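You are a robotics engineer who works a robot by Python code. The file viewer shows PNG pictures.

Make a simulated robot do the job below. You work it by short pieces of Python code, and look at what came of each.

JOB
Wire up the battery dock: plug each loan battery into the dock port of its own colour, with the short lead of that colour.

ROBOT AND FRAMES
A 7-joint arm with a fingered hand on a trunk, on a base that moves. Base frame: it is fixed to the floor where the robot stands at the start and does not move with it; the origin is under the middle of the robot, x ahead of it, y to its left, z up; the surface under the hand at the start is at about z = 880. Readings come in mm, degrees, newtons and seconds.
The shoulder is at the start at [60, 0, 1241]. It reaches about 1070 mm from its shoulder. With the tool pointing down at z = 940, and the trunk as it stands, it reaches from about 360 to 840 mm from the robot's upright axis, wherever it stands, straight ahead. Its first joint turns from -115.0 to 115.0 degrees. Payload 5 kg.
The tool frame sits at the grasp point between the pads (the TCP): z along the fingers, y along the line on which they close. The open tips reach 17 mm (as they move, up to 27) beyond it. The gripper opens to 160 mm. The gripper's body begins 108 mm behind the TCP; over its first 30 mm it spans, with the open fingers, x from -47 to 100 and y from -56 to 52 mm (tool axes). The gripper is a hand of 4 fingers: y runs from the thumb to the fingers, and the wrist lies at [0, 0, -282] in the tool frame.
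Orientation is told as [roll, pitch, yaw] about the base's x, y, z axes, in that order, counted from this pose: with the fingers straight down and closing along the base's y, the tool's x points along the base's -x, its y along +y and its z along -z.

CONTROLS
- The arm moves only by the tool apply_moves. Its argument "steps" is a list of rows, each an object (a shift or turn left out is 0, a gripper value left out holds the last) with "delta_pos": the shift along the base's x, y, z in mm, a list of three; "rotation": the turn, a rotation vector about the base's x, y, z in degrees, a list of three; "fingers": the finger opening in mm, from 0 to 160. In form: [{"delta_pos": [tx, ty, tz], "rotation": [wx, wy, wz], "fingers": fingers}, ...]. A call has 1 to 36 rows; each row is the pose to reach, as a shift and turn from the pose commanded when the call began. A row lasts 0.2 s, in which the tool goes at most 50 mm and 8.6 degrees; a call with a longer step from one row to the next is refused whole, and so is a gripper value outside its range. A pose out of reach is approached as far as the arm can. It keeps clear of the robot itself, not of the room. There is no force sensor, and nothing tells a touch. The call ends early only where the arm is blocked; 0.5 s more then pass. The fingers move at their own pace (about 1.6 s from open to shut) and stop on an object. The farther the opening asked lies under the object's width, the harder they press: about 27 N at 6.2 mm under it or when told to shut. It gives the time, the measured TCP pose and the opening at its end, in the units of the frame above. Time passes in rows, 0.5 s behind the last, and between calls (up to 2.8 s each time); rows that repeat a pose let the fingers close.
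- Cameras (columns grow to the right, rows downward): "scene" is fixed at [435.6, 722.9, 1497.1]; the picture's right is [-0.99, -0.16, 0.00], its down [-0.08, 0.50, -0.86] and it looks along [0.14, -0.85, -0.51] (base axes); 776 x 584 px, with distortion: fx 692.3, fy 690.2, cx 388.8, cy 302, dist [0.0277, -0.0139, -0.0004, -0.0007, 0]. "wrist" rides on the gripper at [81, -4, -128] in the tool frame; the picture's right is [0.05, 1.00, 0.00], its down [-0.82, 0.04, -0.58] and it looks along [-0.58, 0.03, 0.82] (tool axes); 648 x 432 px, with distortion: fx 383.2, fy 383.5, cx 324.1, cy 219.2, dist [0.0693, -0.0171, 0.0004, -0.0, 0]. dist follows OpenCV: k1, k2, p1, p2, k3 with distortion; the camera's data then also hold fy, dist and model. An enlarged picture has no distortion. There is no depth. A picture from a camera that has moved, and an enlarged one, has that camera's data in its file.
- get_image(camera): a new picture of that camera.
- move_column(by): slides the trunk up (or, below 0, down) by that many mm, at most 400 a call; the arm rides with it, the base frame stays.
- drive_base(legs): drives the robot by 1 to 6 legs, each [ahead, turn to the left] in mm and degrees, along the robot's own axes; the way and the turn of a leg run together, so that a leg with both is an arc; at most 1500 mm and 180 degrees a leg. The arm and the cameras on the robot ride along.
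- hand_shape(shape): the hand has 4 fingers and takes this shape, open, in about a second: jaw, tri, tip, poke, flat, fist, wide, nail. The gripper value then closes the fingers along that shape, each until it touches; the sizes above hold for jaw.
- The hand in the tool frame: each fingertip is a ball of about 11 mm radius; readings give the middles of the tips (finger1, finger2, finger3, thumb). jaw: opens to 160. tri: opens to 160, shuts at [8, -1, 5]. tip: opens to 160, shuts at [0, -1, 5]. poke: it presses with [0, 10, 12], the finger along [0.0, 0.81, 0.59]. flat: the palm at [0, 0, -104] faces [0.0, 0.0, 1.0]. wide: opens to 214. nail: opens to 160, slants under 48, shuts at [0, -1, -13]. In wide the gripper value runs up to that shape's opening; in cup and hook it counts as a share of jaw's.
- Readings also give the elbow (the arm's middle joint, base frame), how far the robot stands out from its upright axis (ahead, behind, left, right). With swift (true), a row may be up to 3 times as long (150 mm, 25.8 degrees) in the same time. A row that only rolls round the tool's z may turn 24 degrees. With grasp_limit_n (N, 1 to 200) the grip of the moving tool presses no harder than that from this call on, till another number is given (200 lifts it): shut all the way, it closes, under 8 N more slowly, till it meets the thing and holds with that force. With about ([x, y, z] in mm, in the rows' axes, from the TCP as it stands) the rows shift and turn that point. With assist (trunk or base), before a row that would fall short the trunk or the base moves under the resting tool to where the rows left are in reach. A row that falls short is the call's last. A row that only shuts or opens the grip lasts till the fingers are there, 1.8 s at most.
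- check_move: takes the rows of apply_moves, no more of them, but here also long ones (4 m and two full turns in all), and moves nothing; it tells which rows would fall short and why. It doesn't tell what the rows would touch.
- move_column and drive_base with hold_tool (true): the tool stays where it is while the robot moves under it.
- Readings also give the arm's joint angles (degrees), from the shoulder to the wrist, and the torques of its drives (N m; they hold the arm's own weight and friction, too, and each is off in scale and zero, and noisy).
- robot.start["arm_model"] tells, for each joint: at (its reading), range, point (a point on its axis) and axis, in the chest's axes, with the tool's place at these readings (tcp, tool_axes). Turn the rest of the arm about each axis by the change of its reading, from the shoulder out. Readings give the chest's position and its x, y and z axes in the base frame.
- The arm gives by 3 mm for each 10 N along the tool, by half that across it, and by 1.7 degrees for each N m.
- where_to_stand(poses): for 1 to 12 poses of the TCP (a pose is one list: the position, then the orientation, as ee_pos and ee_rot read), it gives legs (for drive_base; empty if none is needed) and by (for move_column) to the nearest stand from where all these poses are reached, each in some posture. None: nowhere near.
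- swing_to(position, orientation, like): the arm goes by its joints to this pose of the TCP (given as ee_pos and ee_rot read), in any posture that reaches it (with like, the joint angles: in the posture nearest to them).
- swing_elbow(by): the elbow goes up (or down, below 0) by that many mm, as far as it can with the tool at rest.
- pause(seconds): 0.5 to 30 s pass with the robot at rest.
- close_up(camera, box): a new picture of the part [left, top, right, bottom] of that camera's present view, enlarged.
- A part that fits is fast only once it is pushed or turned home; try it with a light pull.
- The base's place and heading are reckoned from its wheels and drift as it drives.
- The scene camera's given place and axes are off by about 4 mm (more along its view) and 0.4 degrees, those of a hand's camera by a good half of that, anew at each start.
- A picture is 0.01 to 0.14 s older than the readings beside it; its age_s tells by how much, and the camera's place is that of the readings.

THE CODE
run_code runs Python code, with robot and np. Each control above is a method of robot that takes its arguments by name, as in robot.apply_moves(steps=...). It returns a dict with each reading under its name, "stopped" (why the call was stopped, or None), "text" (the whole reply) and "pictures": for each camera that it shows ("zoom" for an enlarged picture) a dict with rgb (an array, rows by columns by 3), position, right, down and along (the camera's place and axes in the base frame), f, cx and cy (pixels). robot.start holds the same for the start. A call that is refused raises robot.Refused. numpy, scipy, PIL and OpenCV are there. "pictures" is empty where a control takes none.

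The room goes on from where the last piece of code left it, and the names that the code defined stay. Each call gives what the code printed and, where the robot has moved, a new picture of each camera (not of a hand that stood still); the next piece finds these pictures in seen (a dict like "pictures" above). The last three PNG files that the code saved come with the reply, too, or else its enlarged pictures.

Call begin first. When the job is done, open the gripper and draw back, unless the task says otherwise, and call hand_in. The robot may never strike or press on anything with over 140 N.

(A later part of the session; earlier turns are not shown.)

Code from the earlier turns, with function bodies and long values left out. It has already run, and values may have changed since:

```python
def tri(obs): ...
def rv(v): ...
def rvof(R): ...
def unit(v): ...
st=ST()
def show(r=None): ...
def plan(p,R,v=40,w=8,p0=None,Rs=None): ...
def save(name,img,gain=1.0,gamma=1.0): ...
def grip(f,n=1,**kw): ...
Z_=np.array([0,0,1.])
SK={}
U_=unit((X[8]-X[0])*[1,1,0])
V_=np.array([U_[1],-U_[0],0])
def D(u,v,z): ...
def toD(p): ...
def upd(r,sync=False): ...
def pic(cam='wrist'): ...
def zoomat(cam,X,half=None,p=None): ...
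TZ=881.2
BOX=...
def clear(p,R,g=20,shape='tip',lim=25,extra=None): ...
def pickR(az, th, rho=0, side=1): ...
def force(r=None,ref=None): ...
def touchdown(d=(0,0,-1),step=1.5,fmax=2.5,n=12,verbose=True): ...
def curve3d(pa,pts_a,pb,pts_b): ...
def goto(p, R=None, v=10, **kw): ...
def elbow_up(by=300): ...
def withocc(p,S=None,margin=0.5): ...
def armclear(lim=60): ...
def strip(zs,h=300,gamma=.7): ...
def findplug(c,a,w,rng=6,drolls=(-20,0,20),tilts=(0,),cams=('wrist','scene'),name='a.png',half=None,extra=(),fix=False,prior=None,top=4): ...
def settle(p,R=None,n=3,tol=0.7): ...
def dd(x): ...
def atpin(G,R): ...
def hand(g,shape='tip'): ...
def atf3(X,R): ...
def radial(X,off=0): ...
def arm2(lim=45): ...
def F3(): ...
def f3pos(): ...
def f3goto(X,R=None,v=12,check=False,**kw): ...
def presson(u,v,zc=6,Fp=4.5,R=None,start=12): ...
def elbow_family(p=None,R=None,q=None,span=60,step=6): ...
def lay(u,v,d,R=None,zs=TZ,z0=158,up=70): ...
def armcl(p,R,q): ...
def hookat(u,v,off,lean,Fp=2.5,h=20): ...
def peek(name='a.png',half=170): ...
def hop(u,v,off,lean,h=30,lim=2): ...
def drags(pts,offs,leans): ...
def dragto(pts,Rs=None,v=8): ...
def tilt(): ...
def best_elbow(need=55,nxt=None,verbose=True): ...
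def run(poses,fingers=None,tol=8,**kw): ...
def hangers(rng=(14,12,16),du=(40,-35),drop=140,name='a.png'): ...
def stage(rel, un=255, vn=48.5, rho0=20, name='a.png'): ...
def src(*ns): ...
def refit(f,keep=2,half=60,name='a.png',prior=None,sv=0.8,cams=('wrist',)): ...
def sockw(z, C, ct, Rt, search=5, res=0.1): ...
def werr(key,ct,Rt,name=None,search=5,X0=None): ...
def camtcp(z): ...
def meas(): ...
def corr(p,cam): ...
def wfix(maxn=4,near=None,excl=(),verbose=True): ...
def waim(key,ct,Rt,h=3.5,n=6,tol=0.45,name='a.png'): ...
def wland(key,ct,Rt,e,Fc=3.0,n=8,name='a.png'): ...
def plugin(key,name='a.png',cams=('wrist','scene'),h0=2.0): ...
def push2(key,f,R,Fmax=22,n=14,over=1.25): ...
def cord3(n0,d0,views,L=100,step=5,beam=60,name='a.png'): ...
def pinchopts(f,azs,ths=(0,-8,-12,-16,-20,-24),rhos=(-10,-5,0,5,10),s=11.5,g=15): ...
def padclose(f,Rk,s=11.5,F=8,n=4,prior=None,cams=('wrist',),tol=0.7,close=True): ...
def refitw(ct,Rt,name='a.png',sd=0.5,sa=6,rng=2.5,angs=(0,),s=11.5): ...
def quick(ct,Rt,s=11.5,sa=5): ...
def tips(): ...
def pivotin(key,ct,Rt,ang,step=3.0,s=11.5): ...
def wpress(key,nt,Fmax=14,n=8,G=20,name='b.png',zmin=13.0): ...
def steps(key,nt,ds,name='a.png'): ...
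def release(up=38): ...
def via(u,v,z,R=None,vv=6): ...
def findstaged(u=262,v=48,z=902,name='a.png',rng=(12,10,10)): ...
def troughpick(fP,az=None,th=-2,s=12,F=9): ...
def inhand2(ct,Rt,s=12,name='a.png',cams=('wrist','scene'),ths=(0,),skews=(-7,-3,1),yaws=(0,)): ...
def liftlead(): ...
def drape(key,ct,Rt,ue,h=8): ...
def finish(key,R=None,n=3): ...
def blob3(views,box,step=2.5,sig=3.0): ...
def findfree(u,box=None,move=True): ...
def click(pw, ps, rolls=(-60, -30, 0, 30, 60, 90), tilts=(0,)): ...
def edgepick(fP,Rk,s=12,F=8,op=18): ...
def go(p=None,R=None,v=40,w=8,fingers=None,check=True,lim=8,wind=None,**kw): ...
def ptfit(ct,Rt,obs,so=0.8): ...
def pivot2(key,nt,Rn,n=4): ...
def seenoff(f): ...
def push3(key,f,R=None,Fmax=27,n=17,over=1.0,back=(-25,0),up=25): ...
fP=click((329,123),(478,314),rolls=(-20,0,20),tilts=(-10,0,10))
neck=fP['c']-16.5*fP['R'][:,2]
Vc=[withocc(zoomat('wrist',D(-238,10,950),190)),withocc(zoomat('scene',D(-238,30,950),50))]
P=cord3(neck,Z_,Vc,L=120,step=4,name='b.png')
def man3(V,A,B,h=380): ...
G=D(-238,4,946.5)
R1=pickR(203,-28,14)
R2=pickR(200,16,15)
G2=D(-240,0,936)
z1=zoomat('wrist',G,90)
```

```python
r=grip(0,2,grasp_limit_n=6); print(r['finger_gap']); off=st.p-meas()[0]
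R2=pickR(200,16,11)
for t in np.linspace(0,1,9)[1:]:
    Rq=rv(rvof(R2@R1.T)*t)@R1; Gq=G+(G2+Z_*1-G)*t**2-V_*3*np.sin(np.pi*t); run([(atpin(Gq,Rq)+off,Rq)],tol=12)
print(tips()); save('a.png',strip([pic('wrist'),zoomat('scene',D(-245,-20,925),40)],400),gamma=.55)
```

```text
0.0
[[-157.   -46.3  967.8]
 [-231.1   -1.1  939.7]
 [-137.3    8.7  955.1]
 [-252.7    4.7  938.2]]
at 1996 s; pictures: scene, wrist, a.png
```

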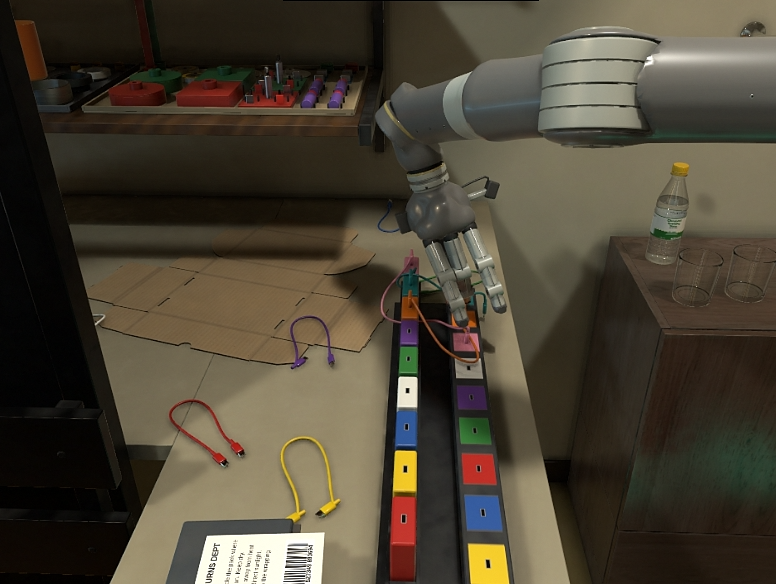

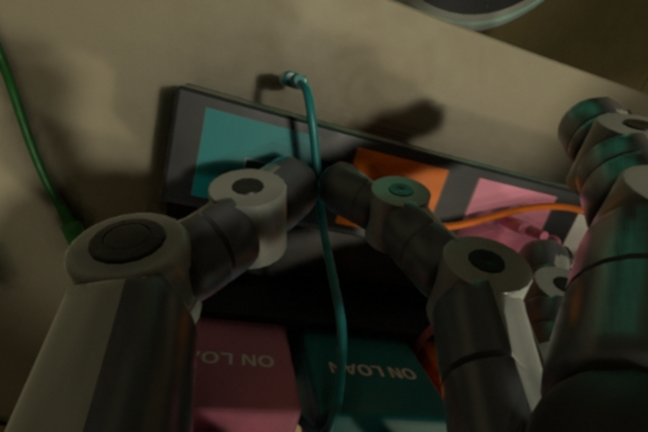

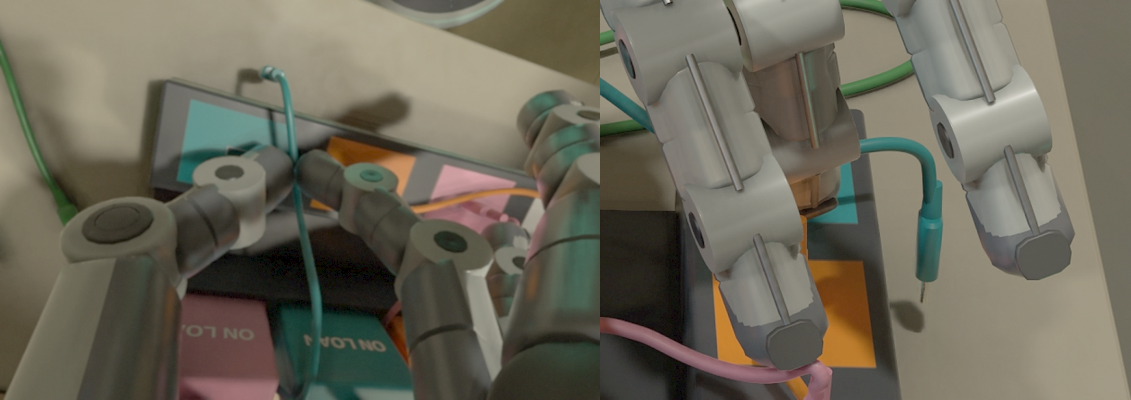

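```python
armclear()
run(plan(st.p-V_*6-Z_*1,st.R,v=3),tol=12); grip(7,1); grip(16,1); run(plan(st.p+Z_*50,st.R,v=8))
go(D(-240,-70,1030),pickR(187,-15,0),v=12,w=5,fingers=70)
save('a.png',strip([zoomat('wrist',D(-255,-30,915),110),zoomat('scene',D(-250,-10,930),40)],400),gamma=.55)
```

```text
clear [(6.1, 'thumb', 'dock'), (7.0, 'outer', 'plPpink'), (10.3, 'finger', 'dock'), (11.5, 'finger', 'plPorange'), (24.6, 'thumb', 'bats')] elbow [  51.73  -90.1  1333.4 ]
at 2003 s; pictures: scene, wrist, a.png
```

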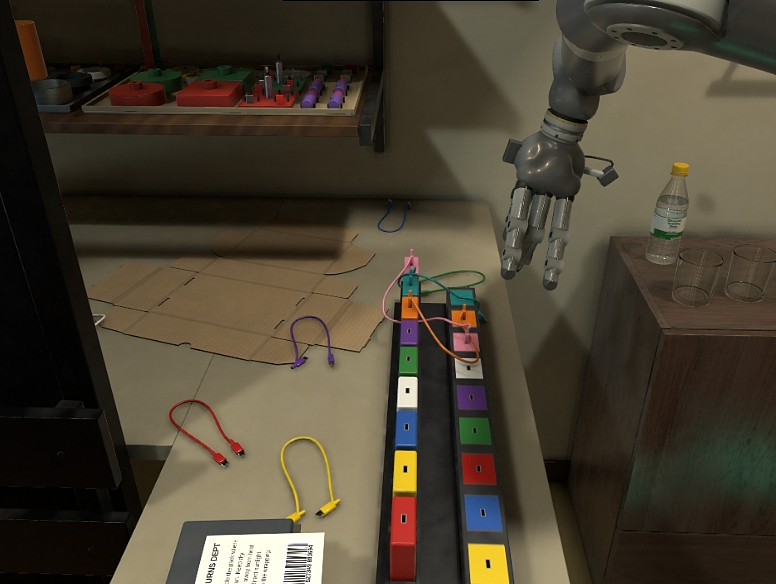

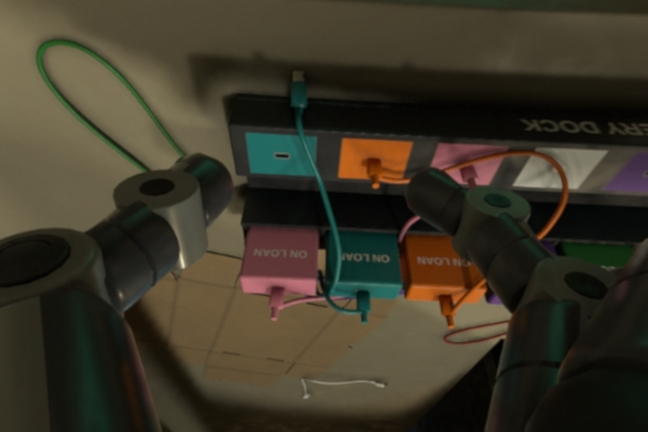

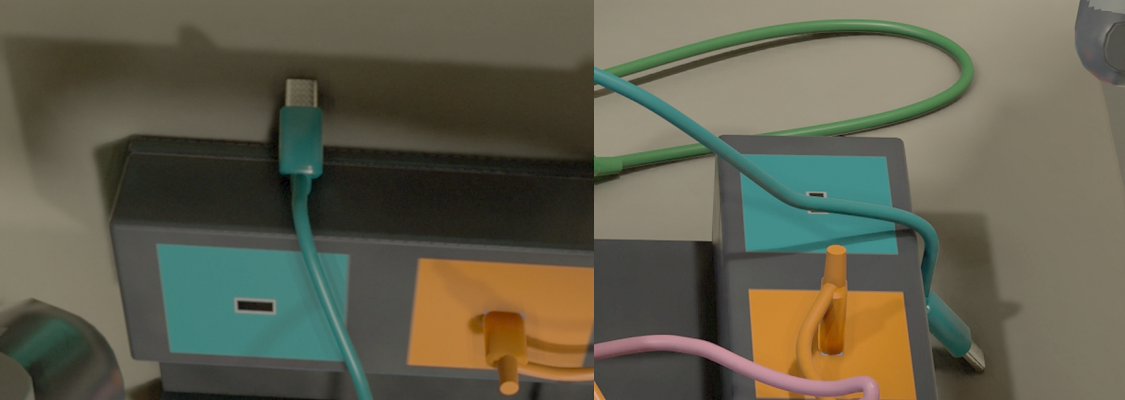

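```python
Vc=[zoomat('wrist',D(-255,-30,915),110),zoomat('scene',D(-250,-10,930),40)]
C=man3(Vc,[(302,82),(301,180),(300,215),(312,262),(335,310),(352,355),(362,395)],[(980,366),(928,302),(930,270),(932,240),(915,218),(870,210),(820,203),(795,198),(750,168),(690,127),(640,97),(600,75)],h=400)
print(st.last['joint angles'])
```

```text
[[-255.7  -41.3  880.9]
 [-254.5  -28.1  904.7]
 [-253.9  -27.1  918.1]
 [-250.4  -19.1  925.8]
 [-244.3   -8.5  931.1]
 [-239.4    2.4  935.5]
 [-236.2   11.2  941. ]]
[-19.3, 71.3, -74.6, 119.6, 71.6, 84.6, 137.8]
at 2003 s; pictures: 3991_zoom.png, 3992_zoom.png
```

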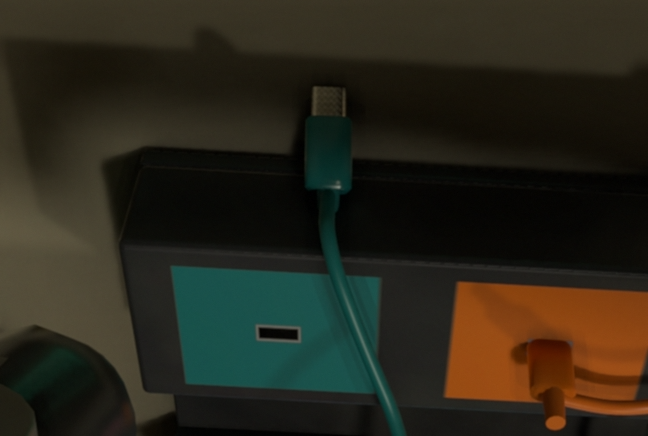

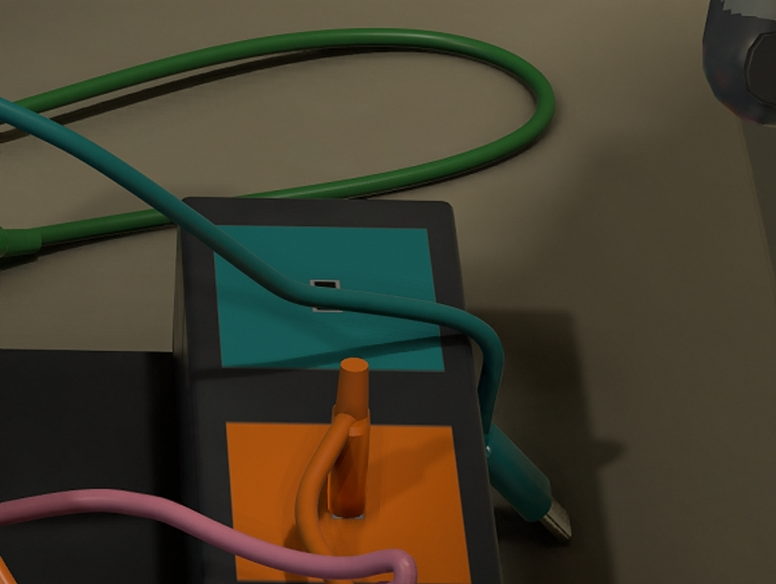

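```python
G=D(-237,9,939.5); R1=pickR(207,-12,10); R2=pickR(200,8,12); print(clear(atpin(G,R1),R1,14,'tip',15))
go(atpin(G,R1)-R1[:,2]*50,R1,v=15,fingers=14); grip(14,1); goto(atpin(G,R1)-R1[:,2]*14,R1,v=8,check=False); settle(atpin(G,R1),n=2); z1=zoomat('wrist',G,90)
r=grip(0,2,grasp_limit_n=6); off=st.p-meas()[0]
via(-243,-8,945,R=R2,vv=5); via(-256,-46,946,vv=5); s1=zoomat('scene',D(-240,30,950),55); print(dd(force(ref=r)))
save('a.png',strip([z1,s1],380),gamma=.55)
```

```text
[(4.1, 'thumb', 'dock'), (4.2, 'finger', 'plPorange'), (10.2, 'finger', 'dock')]
[-0.27  1.05 -1.89]
at 2014 s; pictures: scene, wrist, a.png
```

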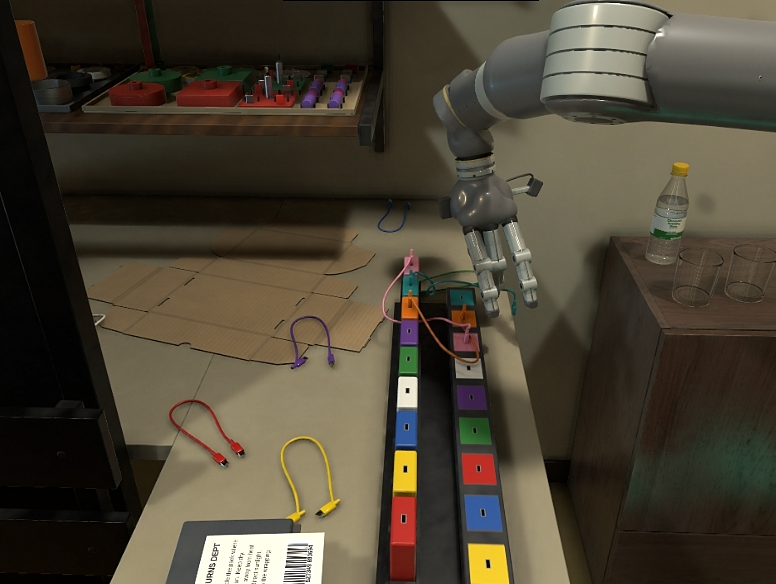

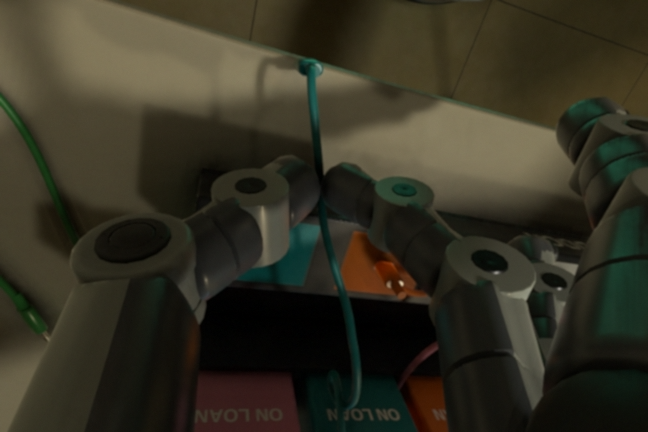

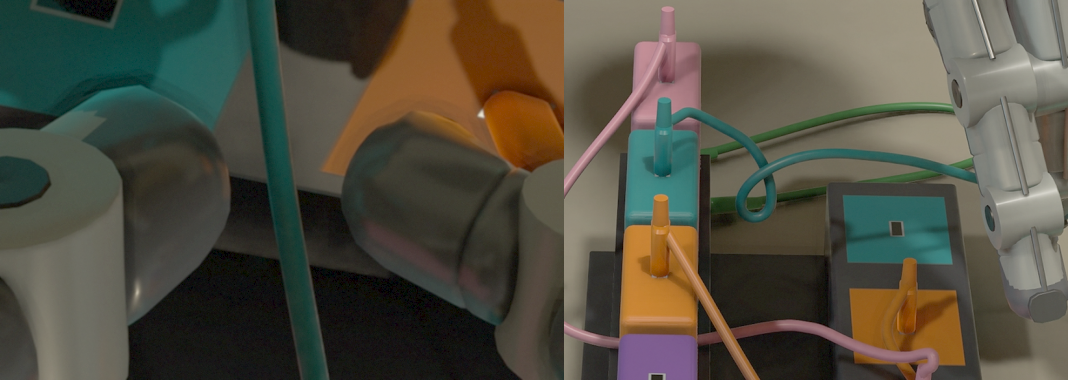

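```python
via(-248,-16,942,vv=5); via(-247,-14,936,vv=3); s1=zoomat('scene',D(-240,0,940),55)
grip(7,1); grip(14,1); run(plan(st.p+Z_*50,st.R,v=8))
go(D(-240,-80,1030),pickR(187,-15,0),v=12,w=5,fingers=70)
Vc=[zoomat('wrist',D(-255,-30,915),130),zoomat('scene',D(-250,0,930),50)]
save('a.png',strip(Vc,400),gamma=.55); save('b.png',s1['rgb'],gamma=.55)
```

```text
at 2022 s; pictures: scene, wrist, a.png, b.png
```

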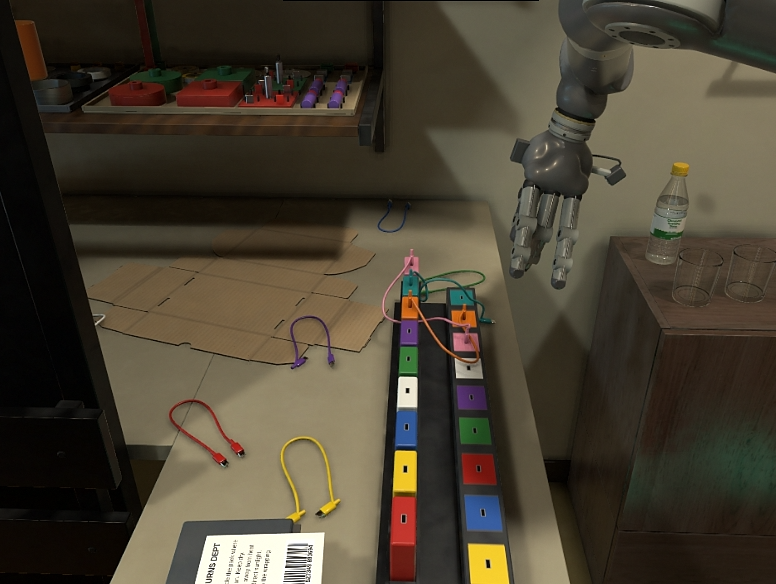

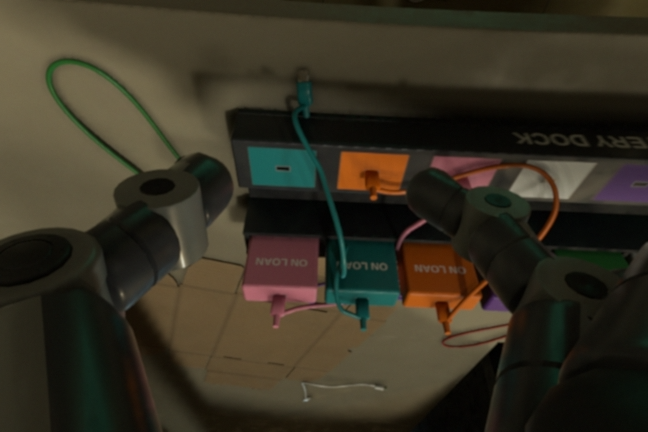

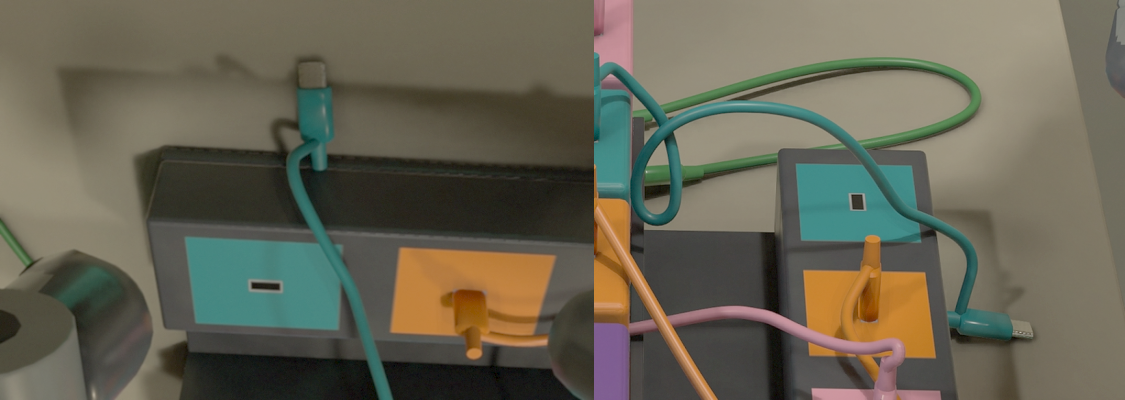

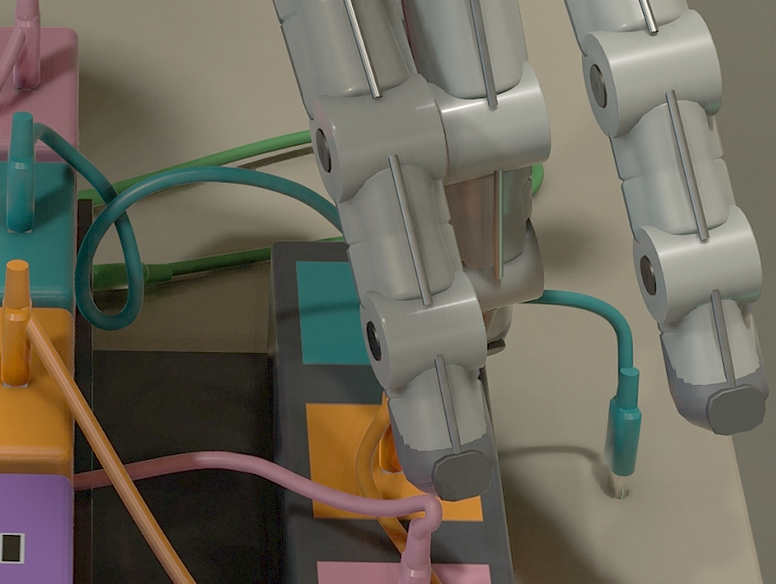

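```python
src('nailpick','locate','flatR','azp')
X,e=tri([(Vc[0],316*Vc[0]['rgb'].shape[0]/400,90*Vc[0]['rgb'].shape[0]/400),(Vc[1],(1010-594)*584/400,325*584/400)]); print(toD(X),e)
f=findplug(X,-V_+0.1*U_,U_,rng=4,drolls=(-15,0,15),tilts=(-10,0,10),name='a.png',fix=True)
```

```text
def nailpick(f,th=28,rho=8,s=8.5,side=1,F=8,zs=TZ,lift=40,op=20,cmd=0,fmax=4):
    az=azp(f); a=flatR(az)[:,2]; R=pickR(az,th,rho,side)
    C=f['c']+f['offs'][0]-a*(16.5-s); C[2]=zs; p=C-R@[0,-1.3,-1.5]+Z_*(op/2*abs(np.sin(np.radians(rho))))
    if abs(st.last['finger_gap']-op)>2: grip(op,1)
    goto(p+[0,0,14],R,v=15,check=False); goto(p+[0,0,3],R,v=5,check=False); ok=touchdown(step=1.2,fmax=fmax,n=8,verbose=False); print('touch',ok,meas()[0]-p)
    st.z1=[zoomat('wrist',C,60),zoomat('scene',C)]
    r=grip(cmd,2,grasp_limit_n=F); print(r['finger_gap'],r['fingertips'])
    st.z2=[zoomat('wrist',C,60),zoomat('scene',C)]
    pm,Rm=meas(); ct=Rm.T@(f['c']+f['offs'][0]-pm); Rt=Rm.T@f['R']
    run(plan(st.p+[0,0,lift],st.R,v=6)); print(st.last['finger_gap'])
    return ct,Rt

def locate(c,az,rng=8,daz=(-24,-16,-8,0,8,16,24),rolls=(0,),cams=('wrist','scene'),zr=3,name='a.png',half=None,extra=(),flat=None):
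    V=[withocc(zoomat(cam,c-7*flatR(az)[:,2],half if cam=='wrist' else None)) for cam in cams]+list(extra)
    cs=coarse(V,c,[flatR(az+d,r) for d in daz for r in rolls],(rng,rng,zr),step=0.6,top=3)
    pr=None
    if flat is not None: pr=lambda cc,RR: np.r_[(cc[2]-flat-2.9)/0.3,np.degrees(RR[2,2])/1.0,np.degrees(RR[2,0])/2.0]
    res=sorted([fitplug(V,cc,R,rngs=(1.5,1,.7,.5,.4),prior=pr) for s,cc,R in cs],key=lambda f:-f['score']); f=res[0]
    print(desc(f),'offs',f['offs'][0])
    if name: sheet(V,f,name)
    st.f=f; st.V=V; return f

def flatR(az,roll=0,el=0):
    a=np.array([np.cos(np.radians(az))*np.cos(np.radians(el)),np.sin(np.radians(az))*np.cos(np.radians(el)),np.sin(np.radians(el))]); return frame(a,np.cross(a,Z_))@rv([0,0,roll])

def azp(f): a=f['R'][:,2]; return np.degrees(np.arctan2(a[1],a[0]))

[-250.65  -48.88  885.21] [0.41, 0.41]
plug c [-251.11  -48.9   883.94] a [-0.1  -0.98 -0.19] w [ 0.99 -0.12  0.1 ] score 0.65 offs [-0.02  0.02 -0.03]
at 2022 s; pictures: a.png
```

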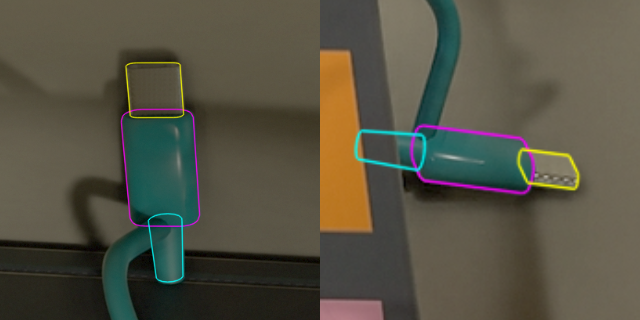

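```python
go(D(-250,-80,1130),pickR(187,0,0),v=20); upd(robot.hand_shape(shape='nail')); grip(22,1)
go(D(-250,-70,1130),pickR(277,0,0),v=20); go(D(-250,-60,1130),pickR(12,8,8),v=20); show(); elbow_up(200); show()
R=pickR(12,10,7); C=f['c']-6*f['R'][:,2]; C[2]=TZ; p=C-R@[0,-1.3,-1.5]+Z_*1.0
print(dd(R[:,1]),dd(R[:,2]),clear(p,R,20,'nail',12))
go(p-R[:,2]*70,R,v=20); goto(p-R[:,2]*16,R,v=10,check=False); settle(p-R[:,2]*14,n=2)
save('a.png',strip([zoomat('wrist',C,90),zoomat('scene',C,30)],380),gamma=.55)
```

```text
t 2034.0 pos [419.6, -267.7, 1128.5] rot [8.1, 8.2, -166.4] gap 22.5 stop None
  q [-3.7, 28.8, -43.4, 115.8, 24.6, 41.3, 5.5] elbow [179.2, -0.6, 1652.0] base [-92.8, 10.5, 1.0] chest [-92.5, 8.7, 1328.3] out [586.0, 302.0, 345.0, 430.0]
elbow [151.4, -46.2, 1667.3] [13.9, 23.8, -21.9, 115.8, 7.7, 36.5, 21.9] [-4.08 -0.23 -1.55]
t 2035.2 pos [419.7, -268.0, 1128.2] rot [8.0, 8.1, -166.6] gap 22.5 stop None
  q [13.9, 23.8, -21.9, 115.8, 7.7, 36.5, 21.9] elbow [151.4, -46.2, 1667.3] base [-92.8, 10.5, 1.0] chest [-92.8, 8.2, 1328.5] out [586.0, 302.0, 345.0, 430.0]
[-0.99  0.09  0.12] [-0.1   0.18 -0.98] [(-1.4, 'thumb', 'table'), (3.9, 'finger', 'table'), (4.8, 'finger', 'dock'), (9.1, 'thumb', 'dock')]
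at 2040 s; pictures: scene, wrist, a.png
```

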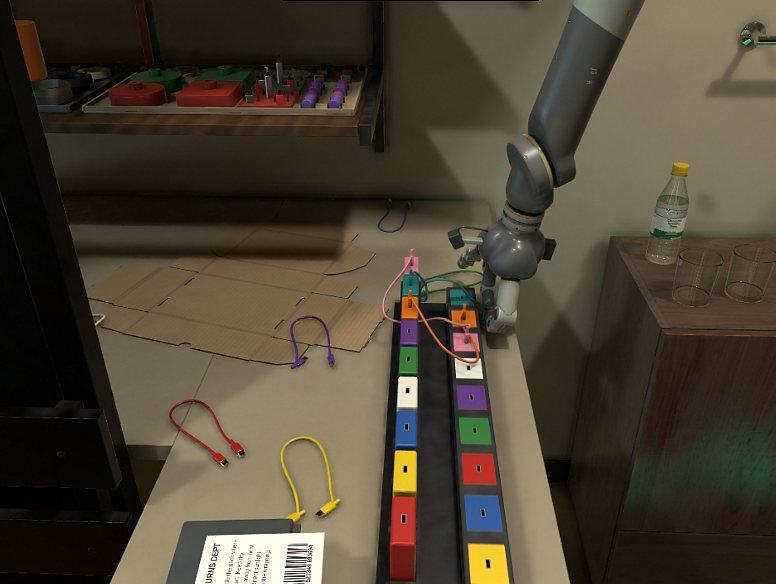

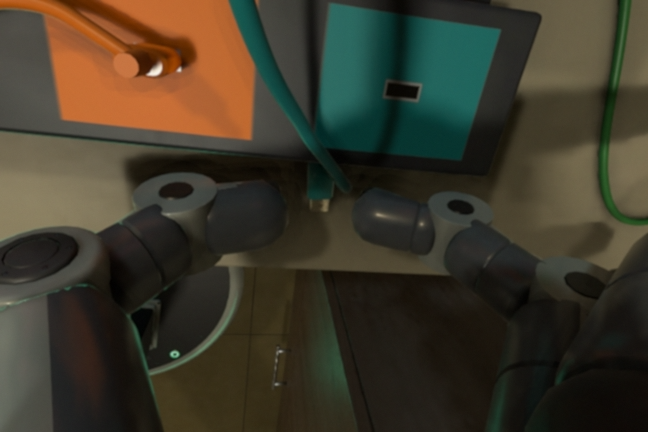

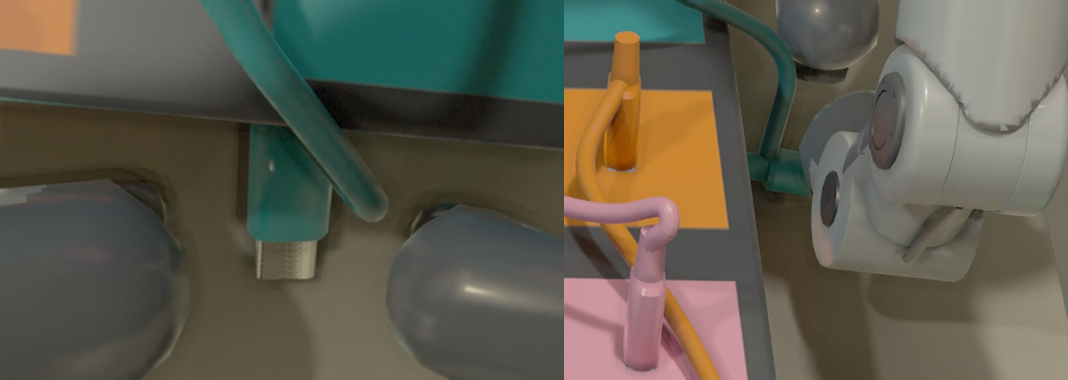

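```python
goto(p+Z_*3,R,v=5,check=False); ok=touchdown(step=1.2,fmax=3.5,n=7,verbose=False); print(ok,dd(meas()[0]-p))
r=grip(0,2,grasp_limit_n=10); print(r['finger_gap']); z1=zoomat('wrist',C,70)
run(plan(st.p+Z_*20-V_*8,st.R,v=5)); z2=zoomat('wrist',meas()[0],70); print(st.last['finger_gap'])
save('a.png',strip([z1,z2],330),gamma=.55)
```

```text
True [ 1.23 -1.89  0.  ]
3.5
2.3
at 2046 s; pictures: scene, wrist, a.png
```

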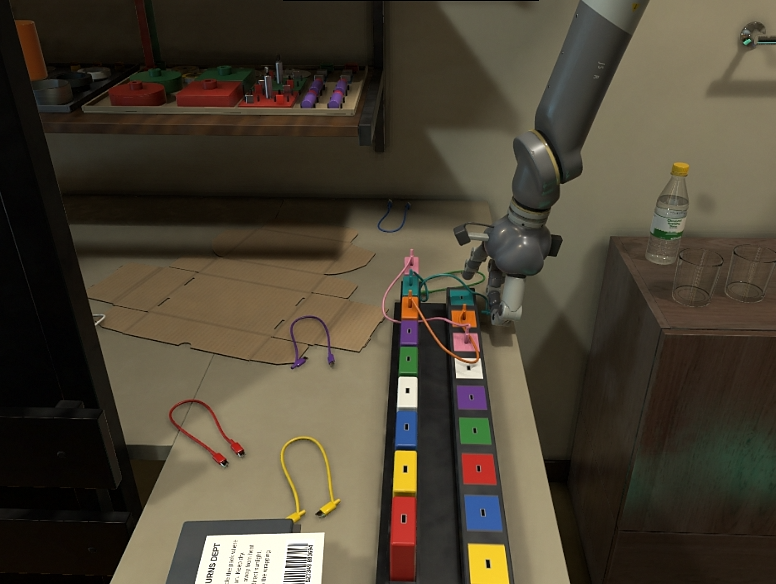

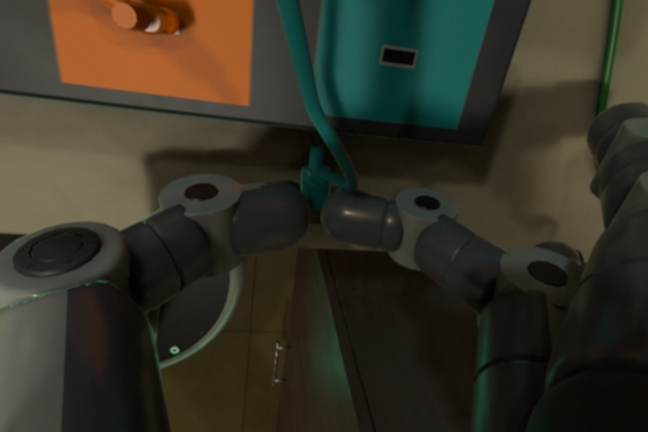

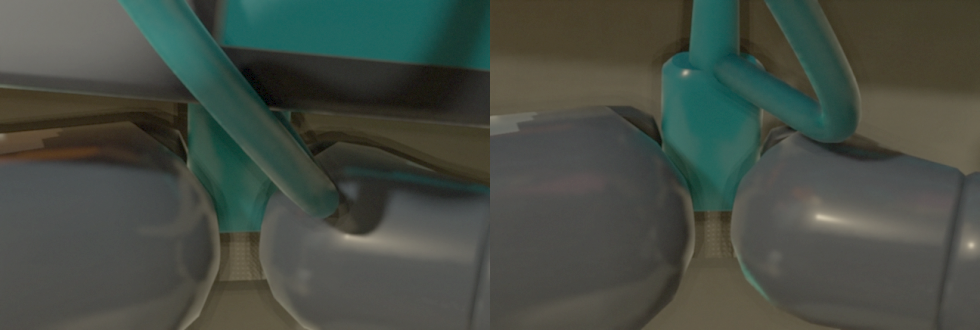

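```python
off=st.p-meas()[0]; NB=SK['Bteal']+Z_*16.5; ims=[]
run(plan(D(-250,-95,900)+off,st.R,v=6)); ref=st.last
for v in (-115,-130,-142):
    run(plan(D(-252,v,897)+off,st.R,v=4)); print(v,round(np.linalg.norm(meas()[0]+V_*10-NB)),dd(force(ref=ref)).round(1),st.last['finger_gap'])
    ims.append(zoomat('scene',D(-235,-20,940),80)['rgb'][100:450])
save('a.png',np.vstack(ims),gamma=.55)
```

```text
-115 220 [-1.   0.5 -0.8] 2.3
-130 233 [-2.1  0.9 -0.8] 2.3
-142 245 [-1.4  0.2  1.9] 2.3
at 2052 s; pictures: scene, wrist, a.png
```

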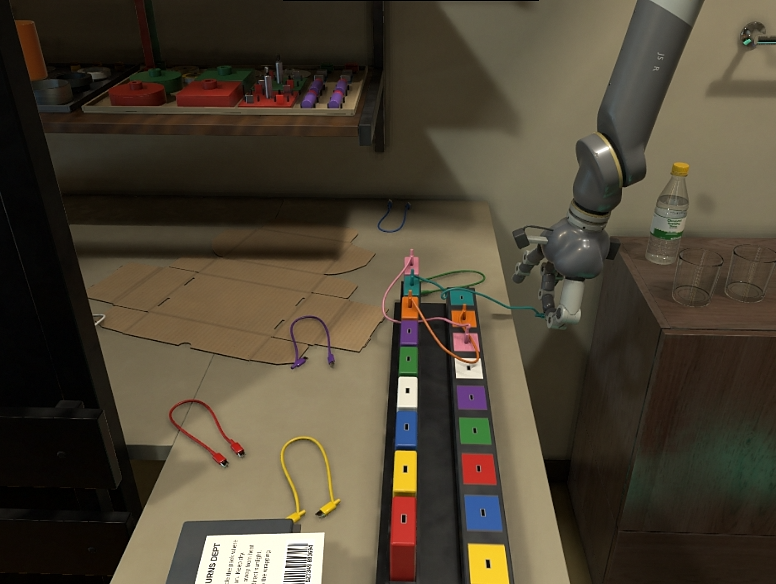

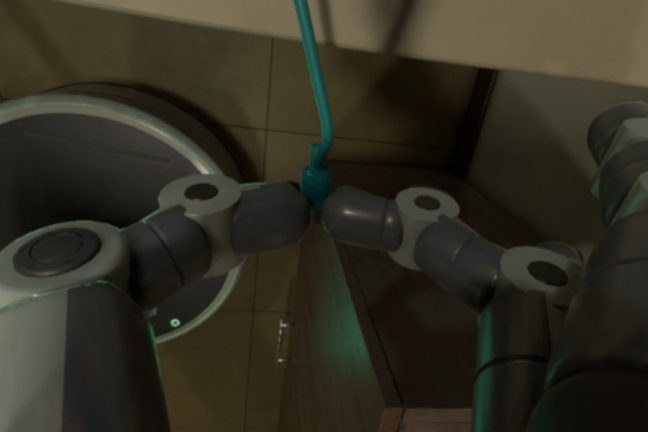

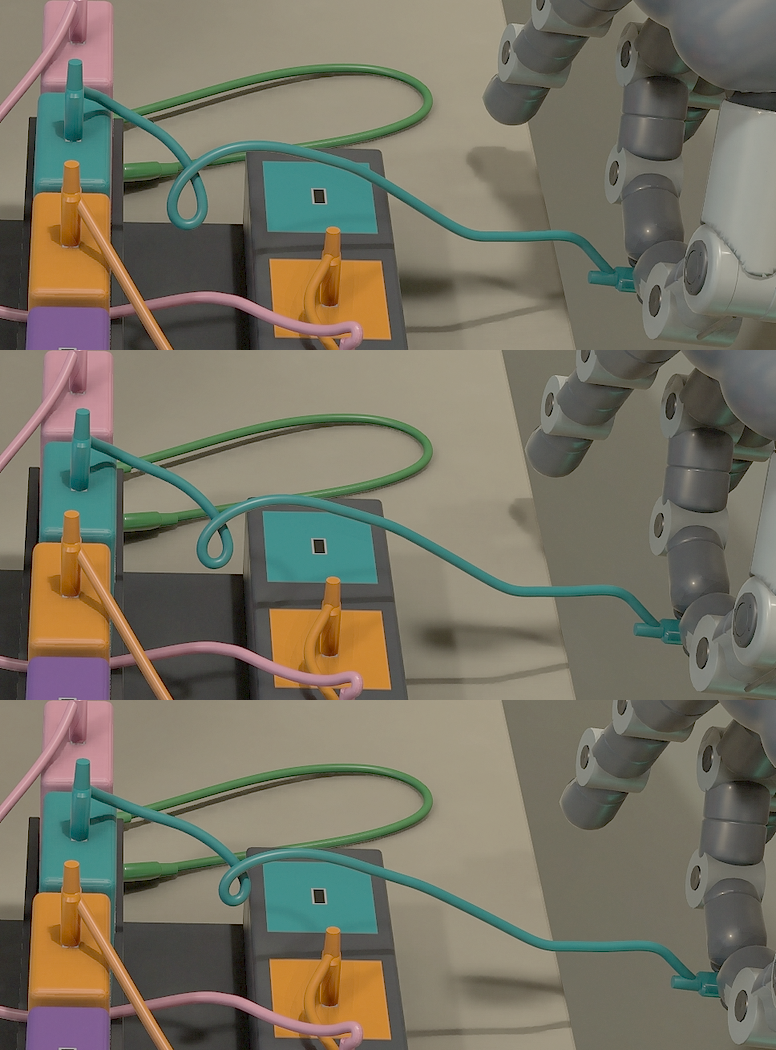

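```python
ims=[]
for v,z in ((-152,893),(-158,884),(-143,876)):
    run(plan(D(-252,v,z)+off,st.R,v=4)); print(v,round(np.linalg.norm(meas()[0]+V_*10-NB)),dd(force(ref=ref)).round(1),st.last['finger_gap'])
    ims.append(zoomat('scene',D(-235,-35,935),85)['rgb'][100:480])
grip(26,2); run(plan(st.p-V_*25+Z_*20,st.R,v=8)); run(plan(st.p+Z_*100,st.R,v=20)); upd(robot.pause(seconds=1.5))
ims.append(zoomat('scene',D(-235,-35,935),85)['rgb'][100:560])
save('a.png',np.vstack(ims[1:]),gamma=.55)
```

```text
-152 255 [-2.3  0.9  0.5] 2.3
-158 264 [-2.5  1.   0. ] 2.3
-143 255 [-2.5  1.2 -1.9] 2.3
at 2063 s; pictures: scene, wrist, a.png
```

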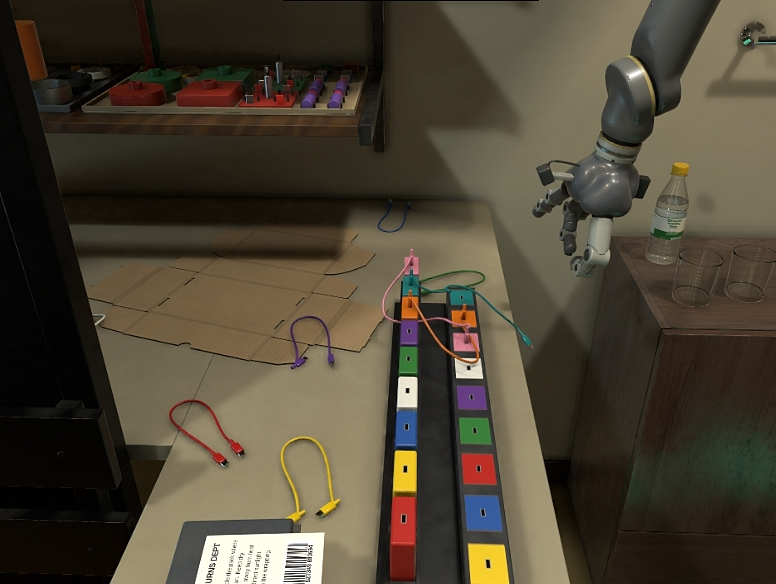

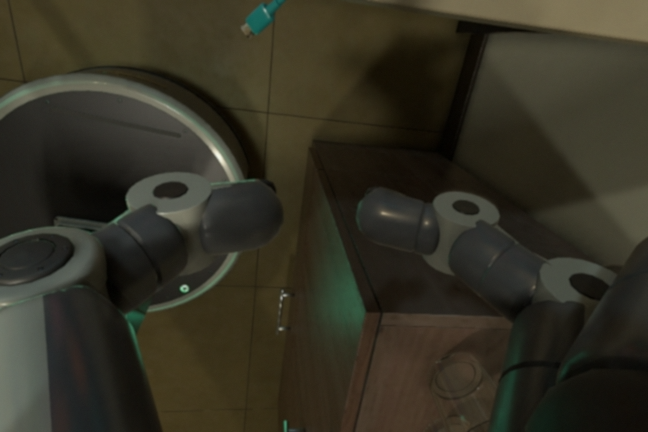

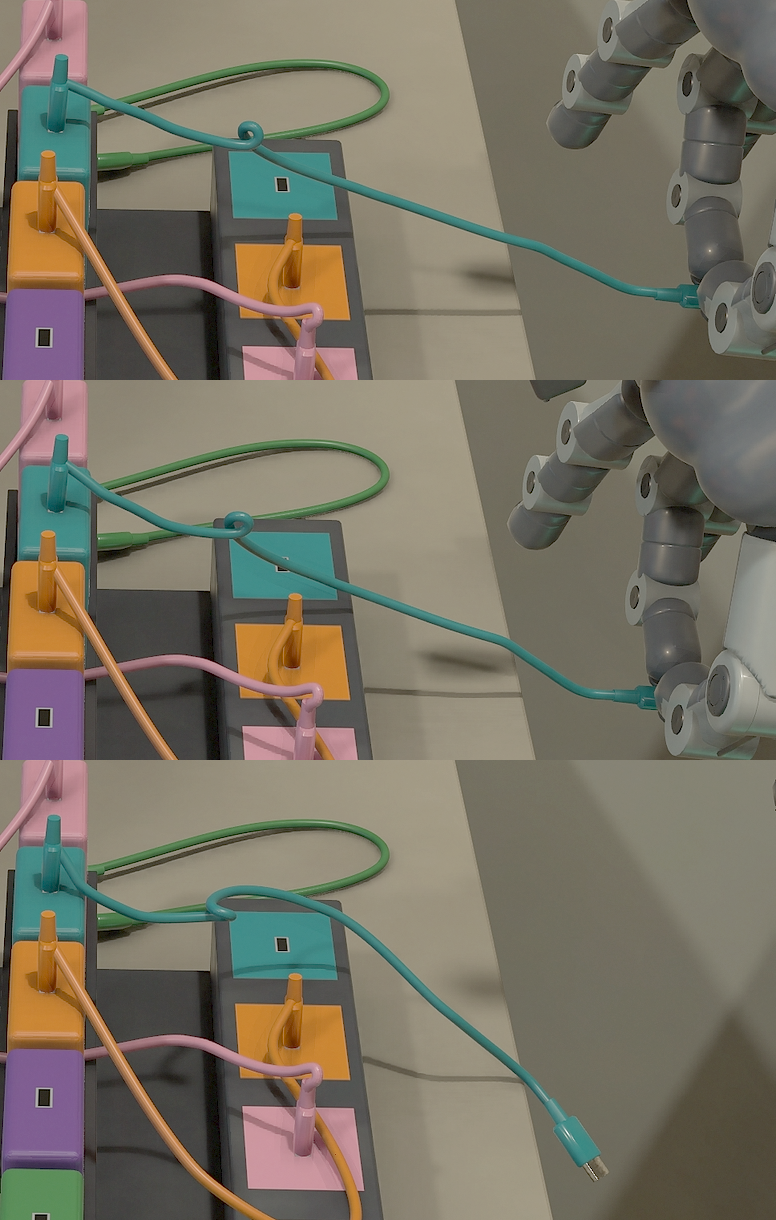

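```python
go(D(-200,-130,1120),pickR(12,0,0),v=20); upd(robot.hand_shape(shape='tip')); grip(40,1)
go(D(-200,-120,1120),pickR(97,0,0),v=20); go(D(-200,-120,1120),pickR(187,0,0),v=20); go(D(-200,-160,980),pickR(187,-12,0),v=20); show()
Vc=[zoomat('wrist',D(-210,-110,865),110),zoomat('scene',D(-210,-110,865),30)]; save('b.png',strip(Vc,380),gamma=.55)
```

```text
t 2076.2 pos [315.3, -232.0, 976.8] rot [-0.1, -12.0, 7.2] gap 40.0 stop None
  q [58.9, 35.9, 18.2, 132.0, -15.0, 6.7, -129.3] elbow [115.2, -202.9, 1620.1] base [-92.8, 10.5, 1.0] chest [-92.3, 8.8, 1328.5] out [430.0, 302.0, 345.0, 345.0]
at 2076 s; pictures: scene, wrist, b.png
```

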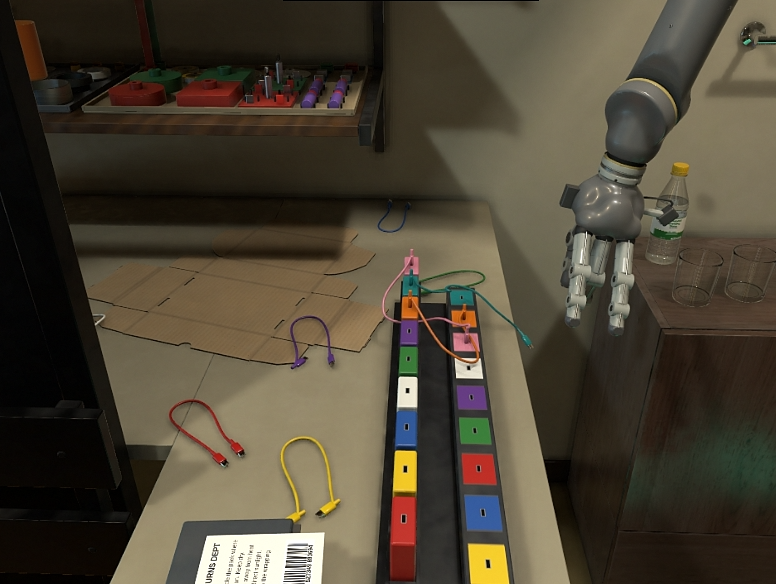

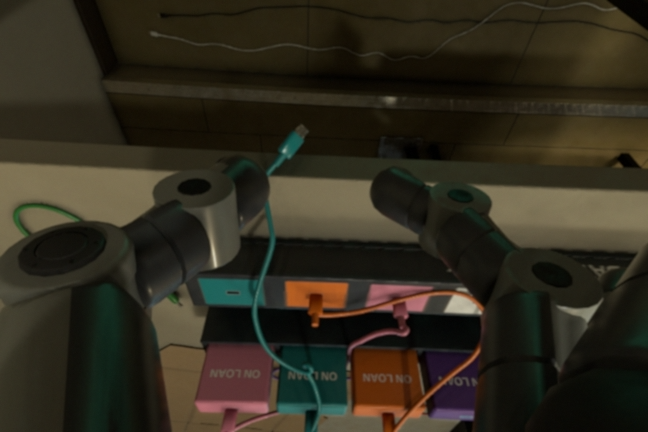

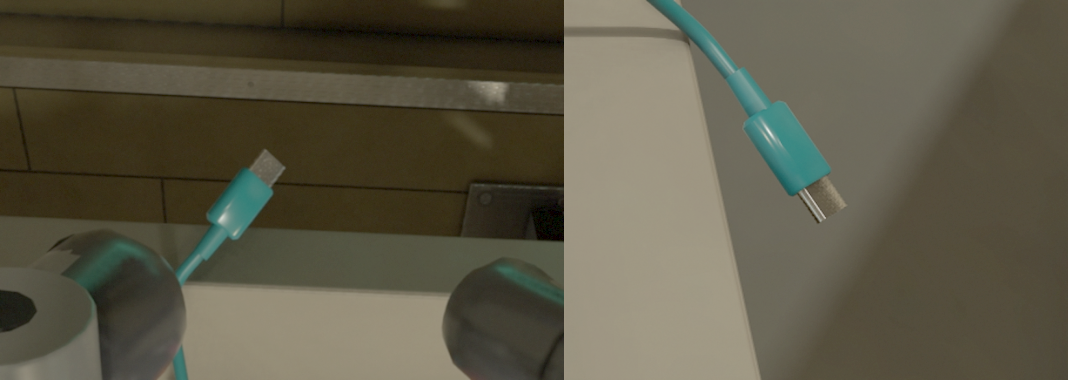

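```python
def pt3(V,a,b,h=380):
    ka=V[0]['rgb'].shape[0]/h; kb=V[1]['rgb'].shape[0]/h; x0=int(V[0]['rgb'].shape[1]/ka)
    X,e=tri([(V[0],*(np.array(a)*ka)),(V[1],*((np.array(b)-[x0,0])*kb))]); print(toD(X),e); return X
T=pt3(Vc,(275,159),(833,215)); Rr=pt3(Vc,(221,227),(763,112)); a=unit(T-Rr); print(dd(a),np.linalg.norm(T-Rr))
st.keep=None; fP=findplug(T-7.2*a,a,np.cross(a,Z_),rng=3,drolls=(-40,-20,0,20,40),name='a.png',fix=True); st.keep=st.V[:2]
```

```text
[-212.24 -114.43  857.47] [0.38, 0.38]
[-226.08 -101.53  871.7 ] [0.2, 0.2]
[ 0.58 -0.54 -0.6 ] 23.67987725131343
plug c [-215.8  -110.33  862.07] a [ 0.57 -0.56 -0.6 ] w [0.75 0.65 0.11] score 0.75 offs [ 0.11  0.03 -0.03]
at 2076 s; pictures: a.png
```

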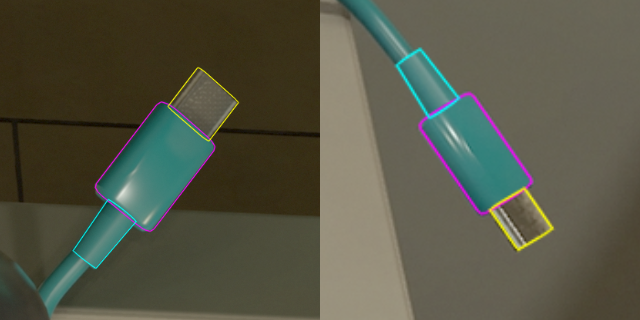

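```python
R=pickR(200,-15,8); nn=unit(Z_-fP['R'][:,2]*fP['R'][2,2]); FT=np.array([0.4,18.5,6.6]); grip(18,1)
B0=fP['c']+1*fP['R'][:,2]+nn*24; B1=fP['c']+fP['R'][:,2]*1+nn*1
print(clear(B1-R@FT,R,18,'tip',15))
go(B0-R@FT+Z_*50,R,v=20); goto(B0-R@FT,R,v=10,check=False); off=st.p-meas()[0]
run(plan(B1-R@FT+off,R,v=4)); z1=zoomat('wrist',fP['c'],90); run(plan(B0-R@FT+off-V_*15,R,v=6)); go(D(-215,-160,960),pickR(187,-12,0),v=15,fingers=40); upd(robot.pause(seconds=1))
Vc=[zoomat('wrist',D(-220,-105,862),110),zoomat('scene',D(-220,-105,862),30)]; save('b.png',strip(Vc,380),gamma=.55); save('a.png',z1['rgb'],gamma=.55)
```

```text
[(2.3, 'thumb', 'table'), (12.6, 'finger', 'table')]
at 2086 s; pictures: scene, wrist, b.png, a.png
```

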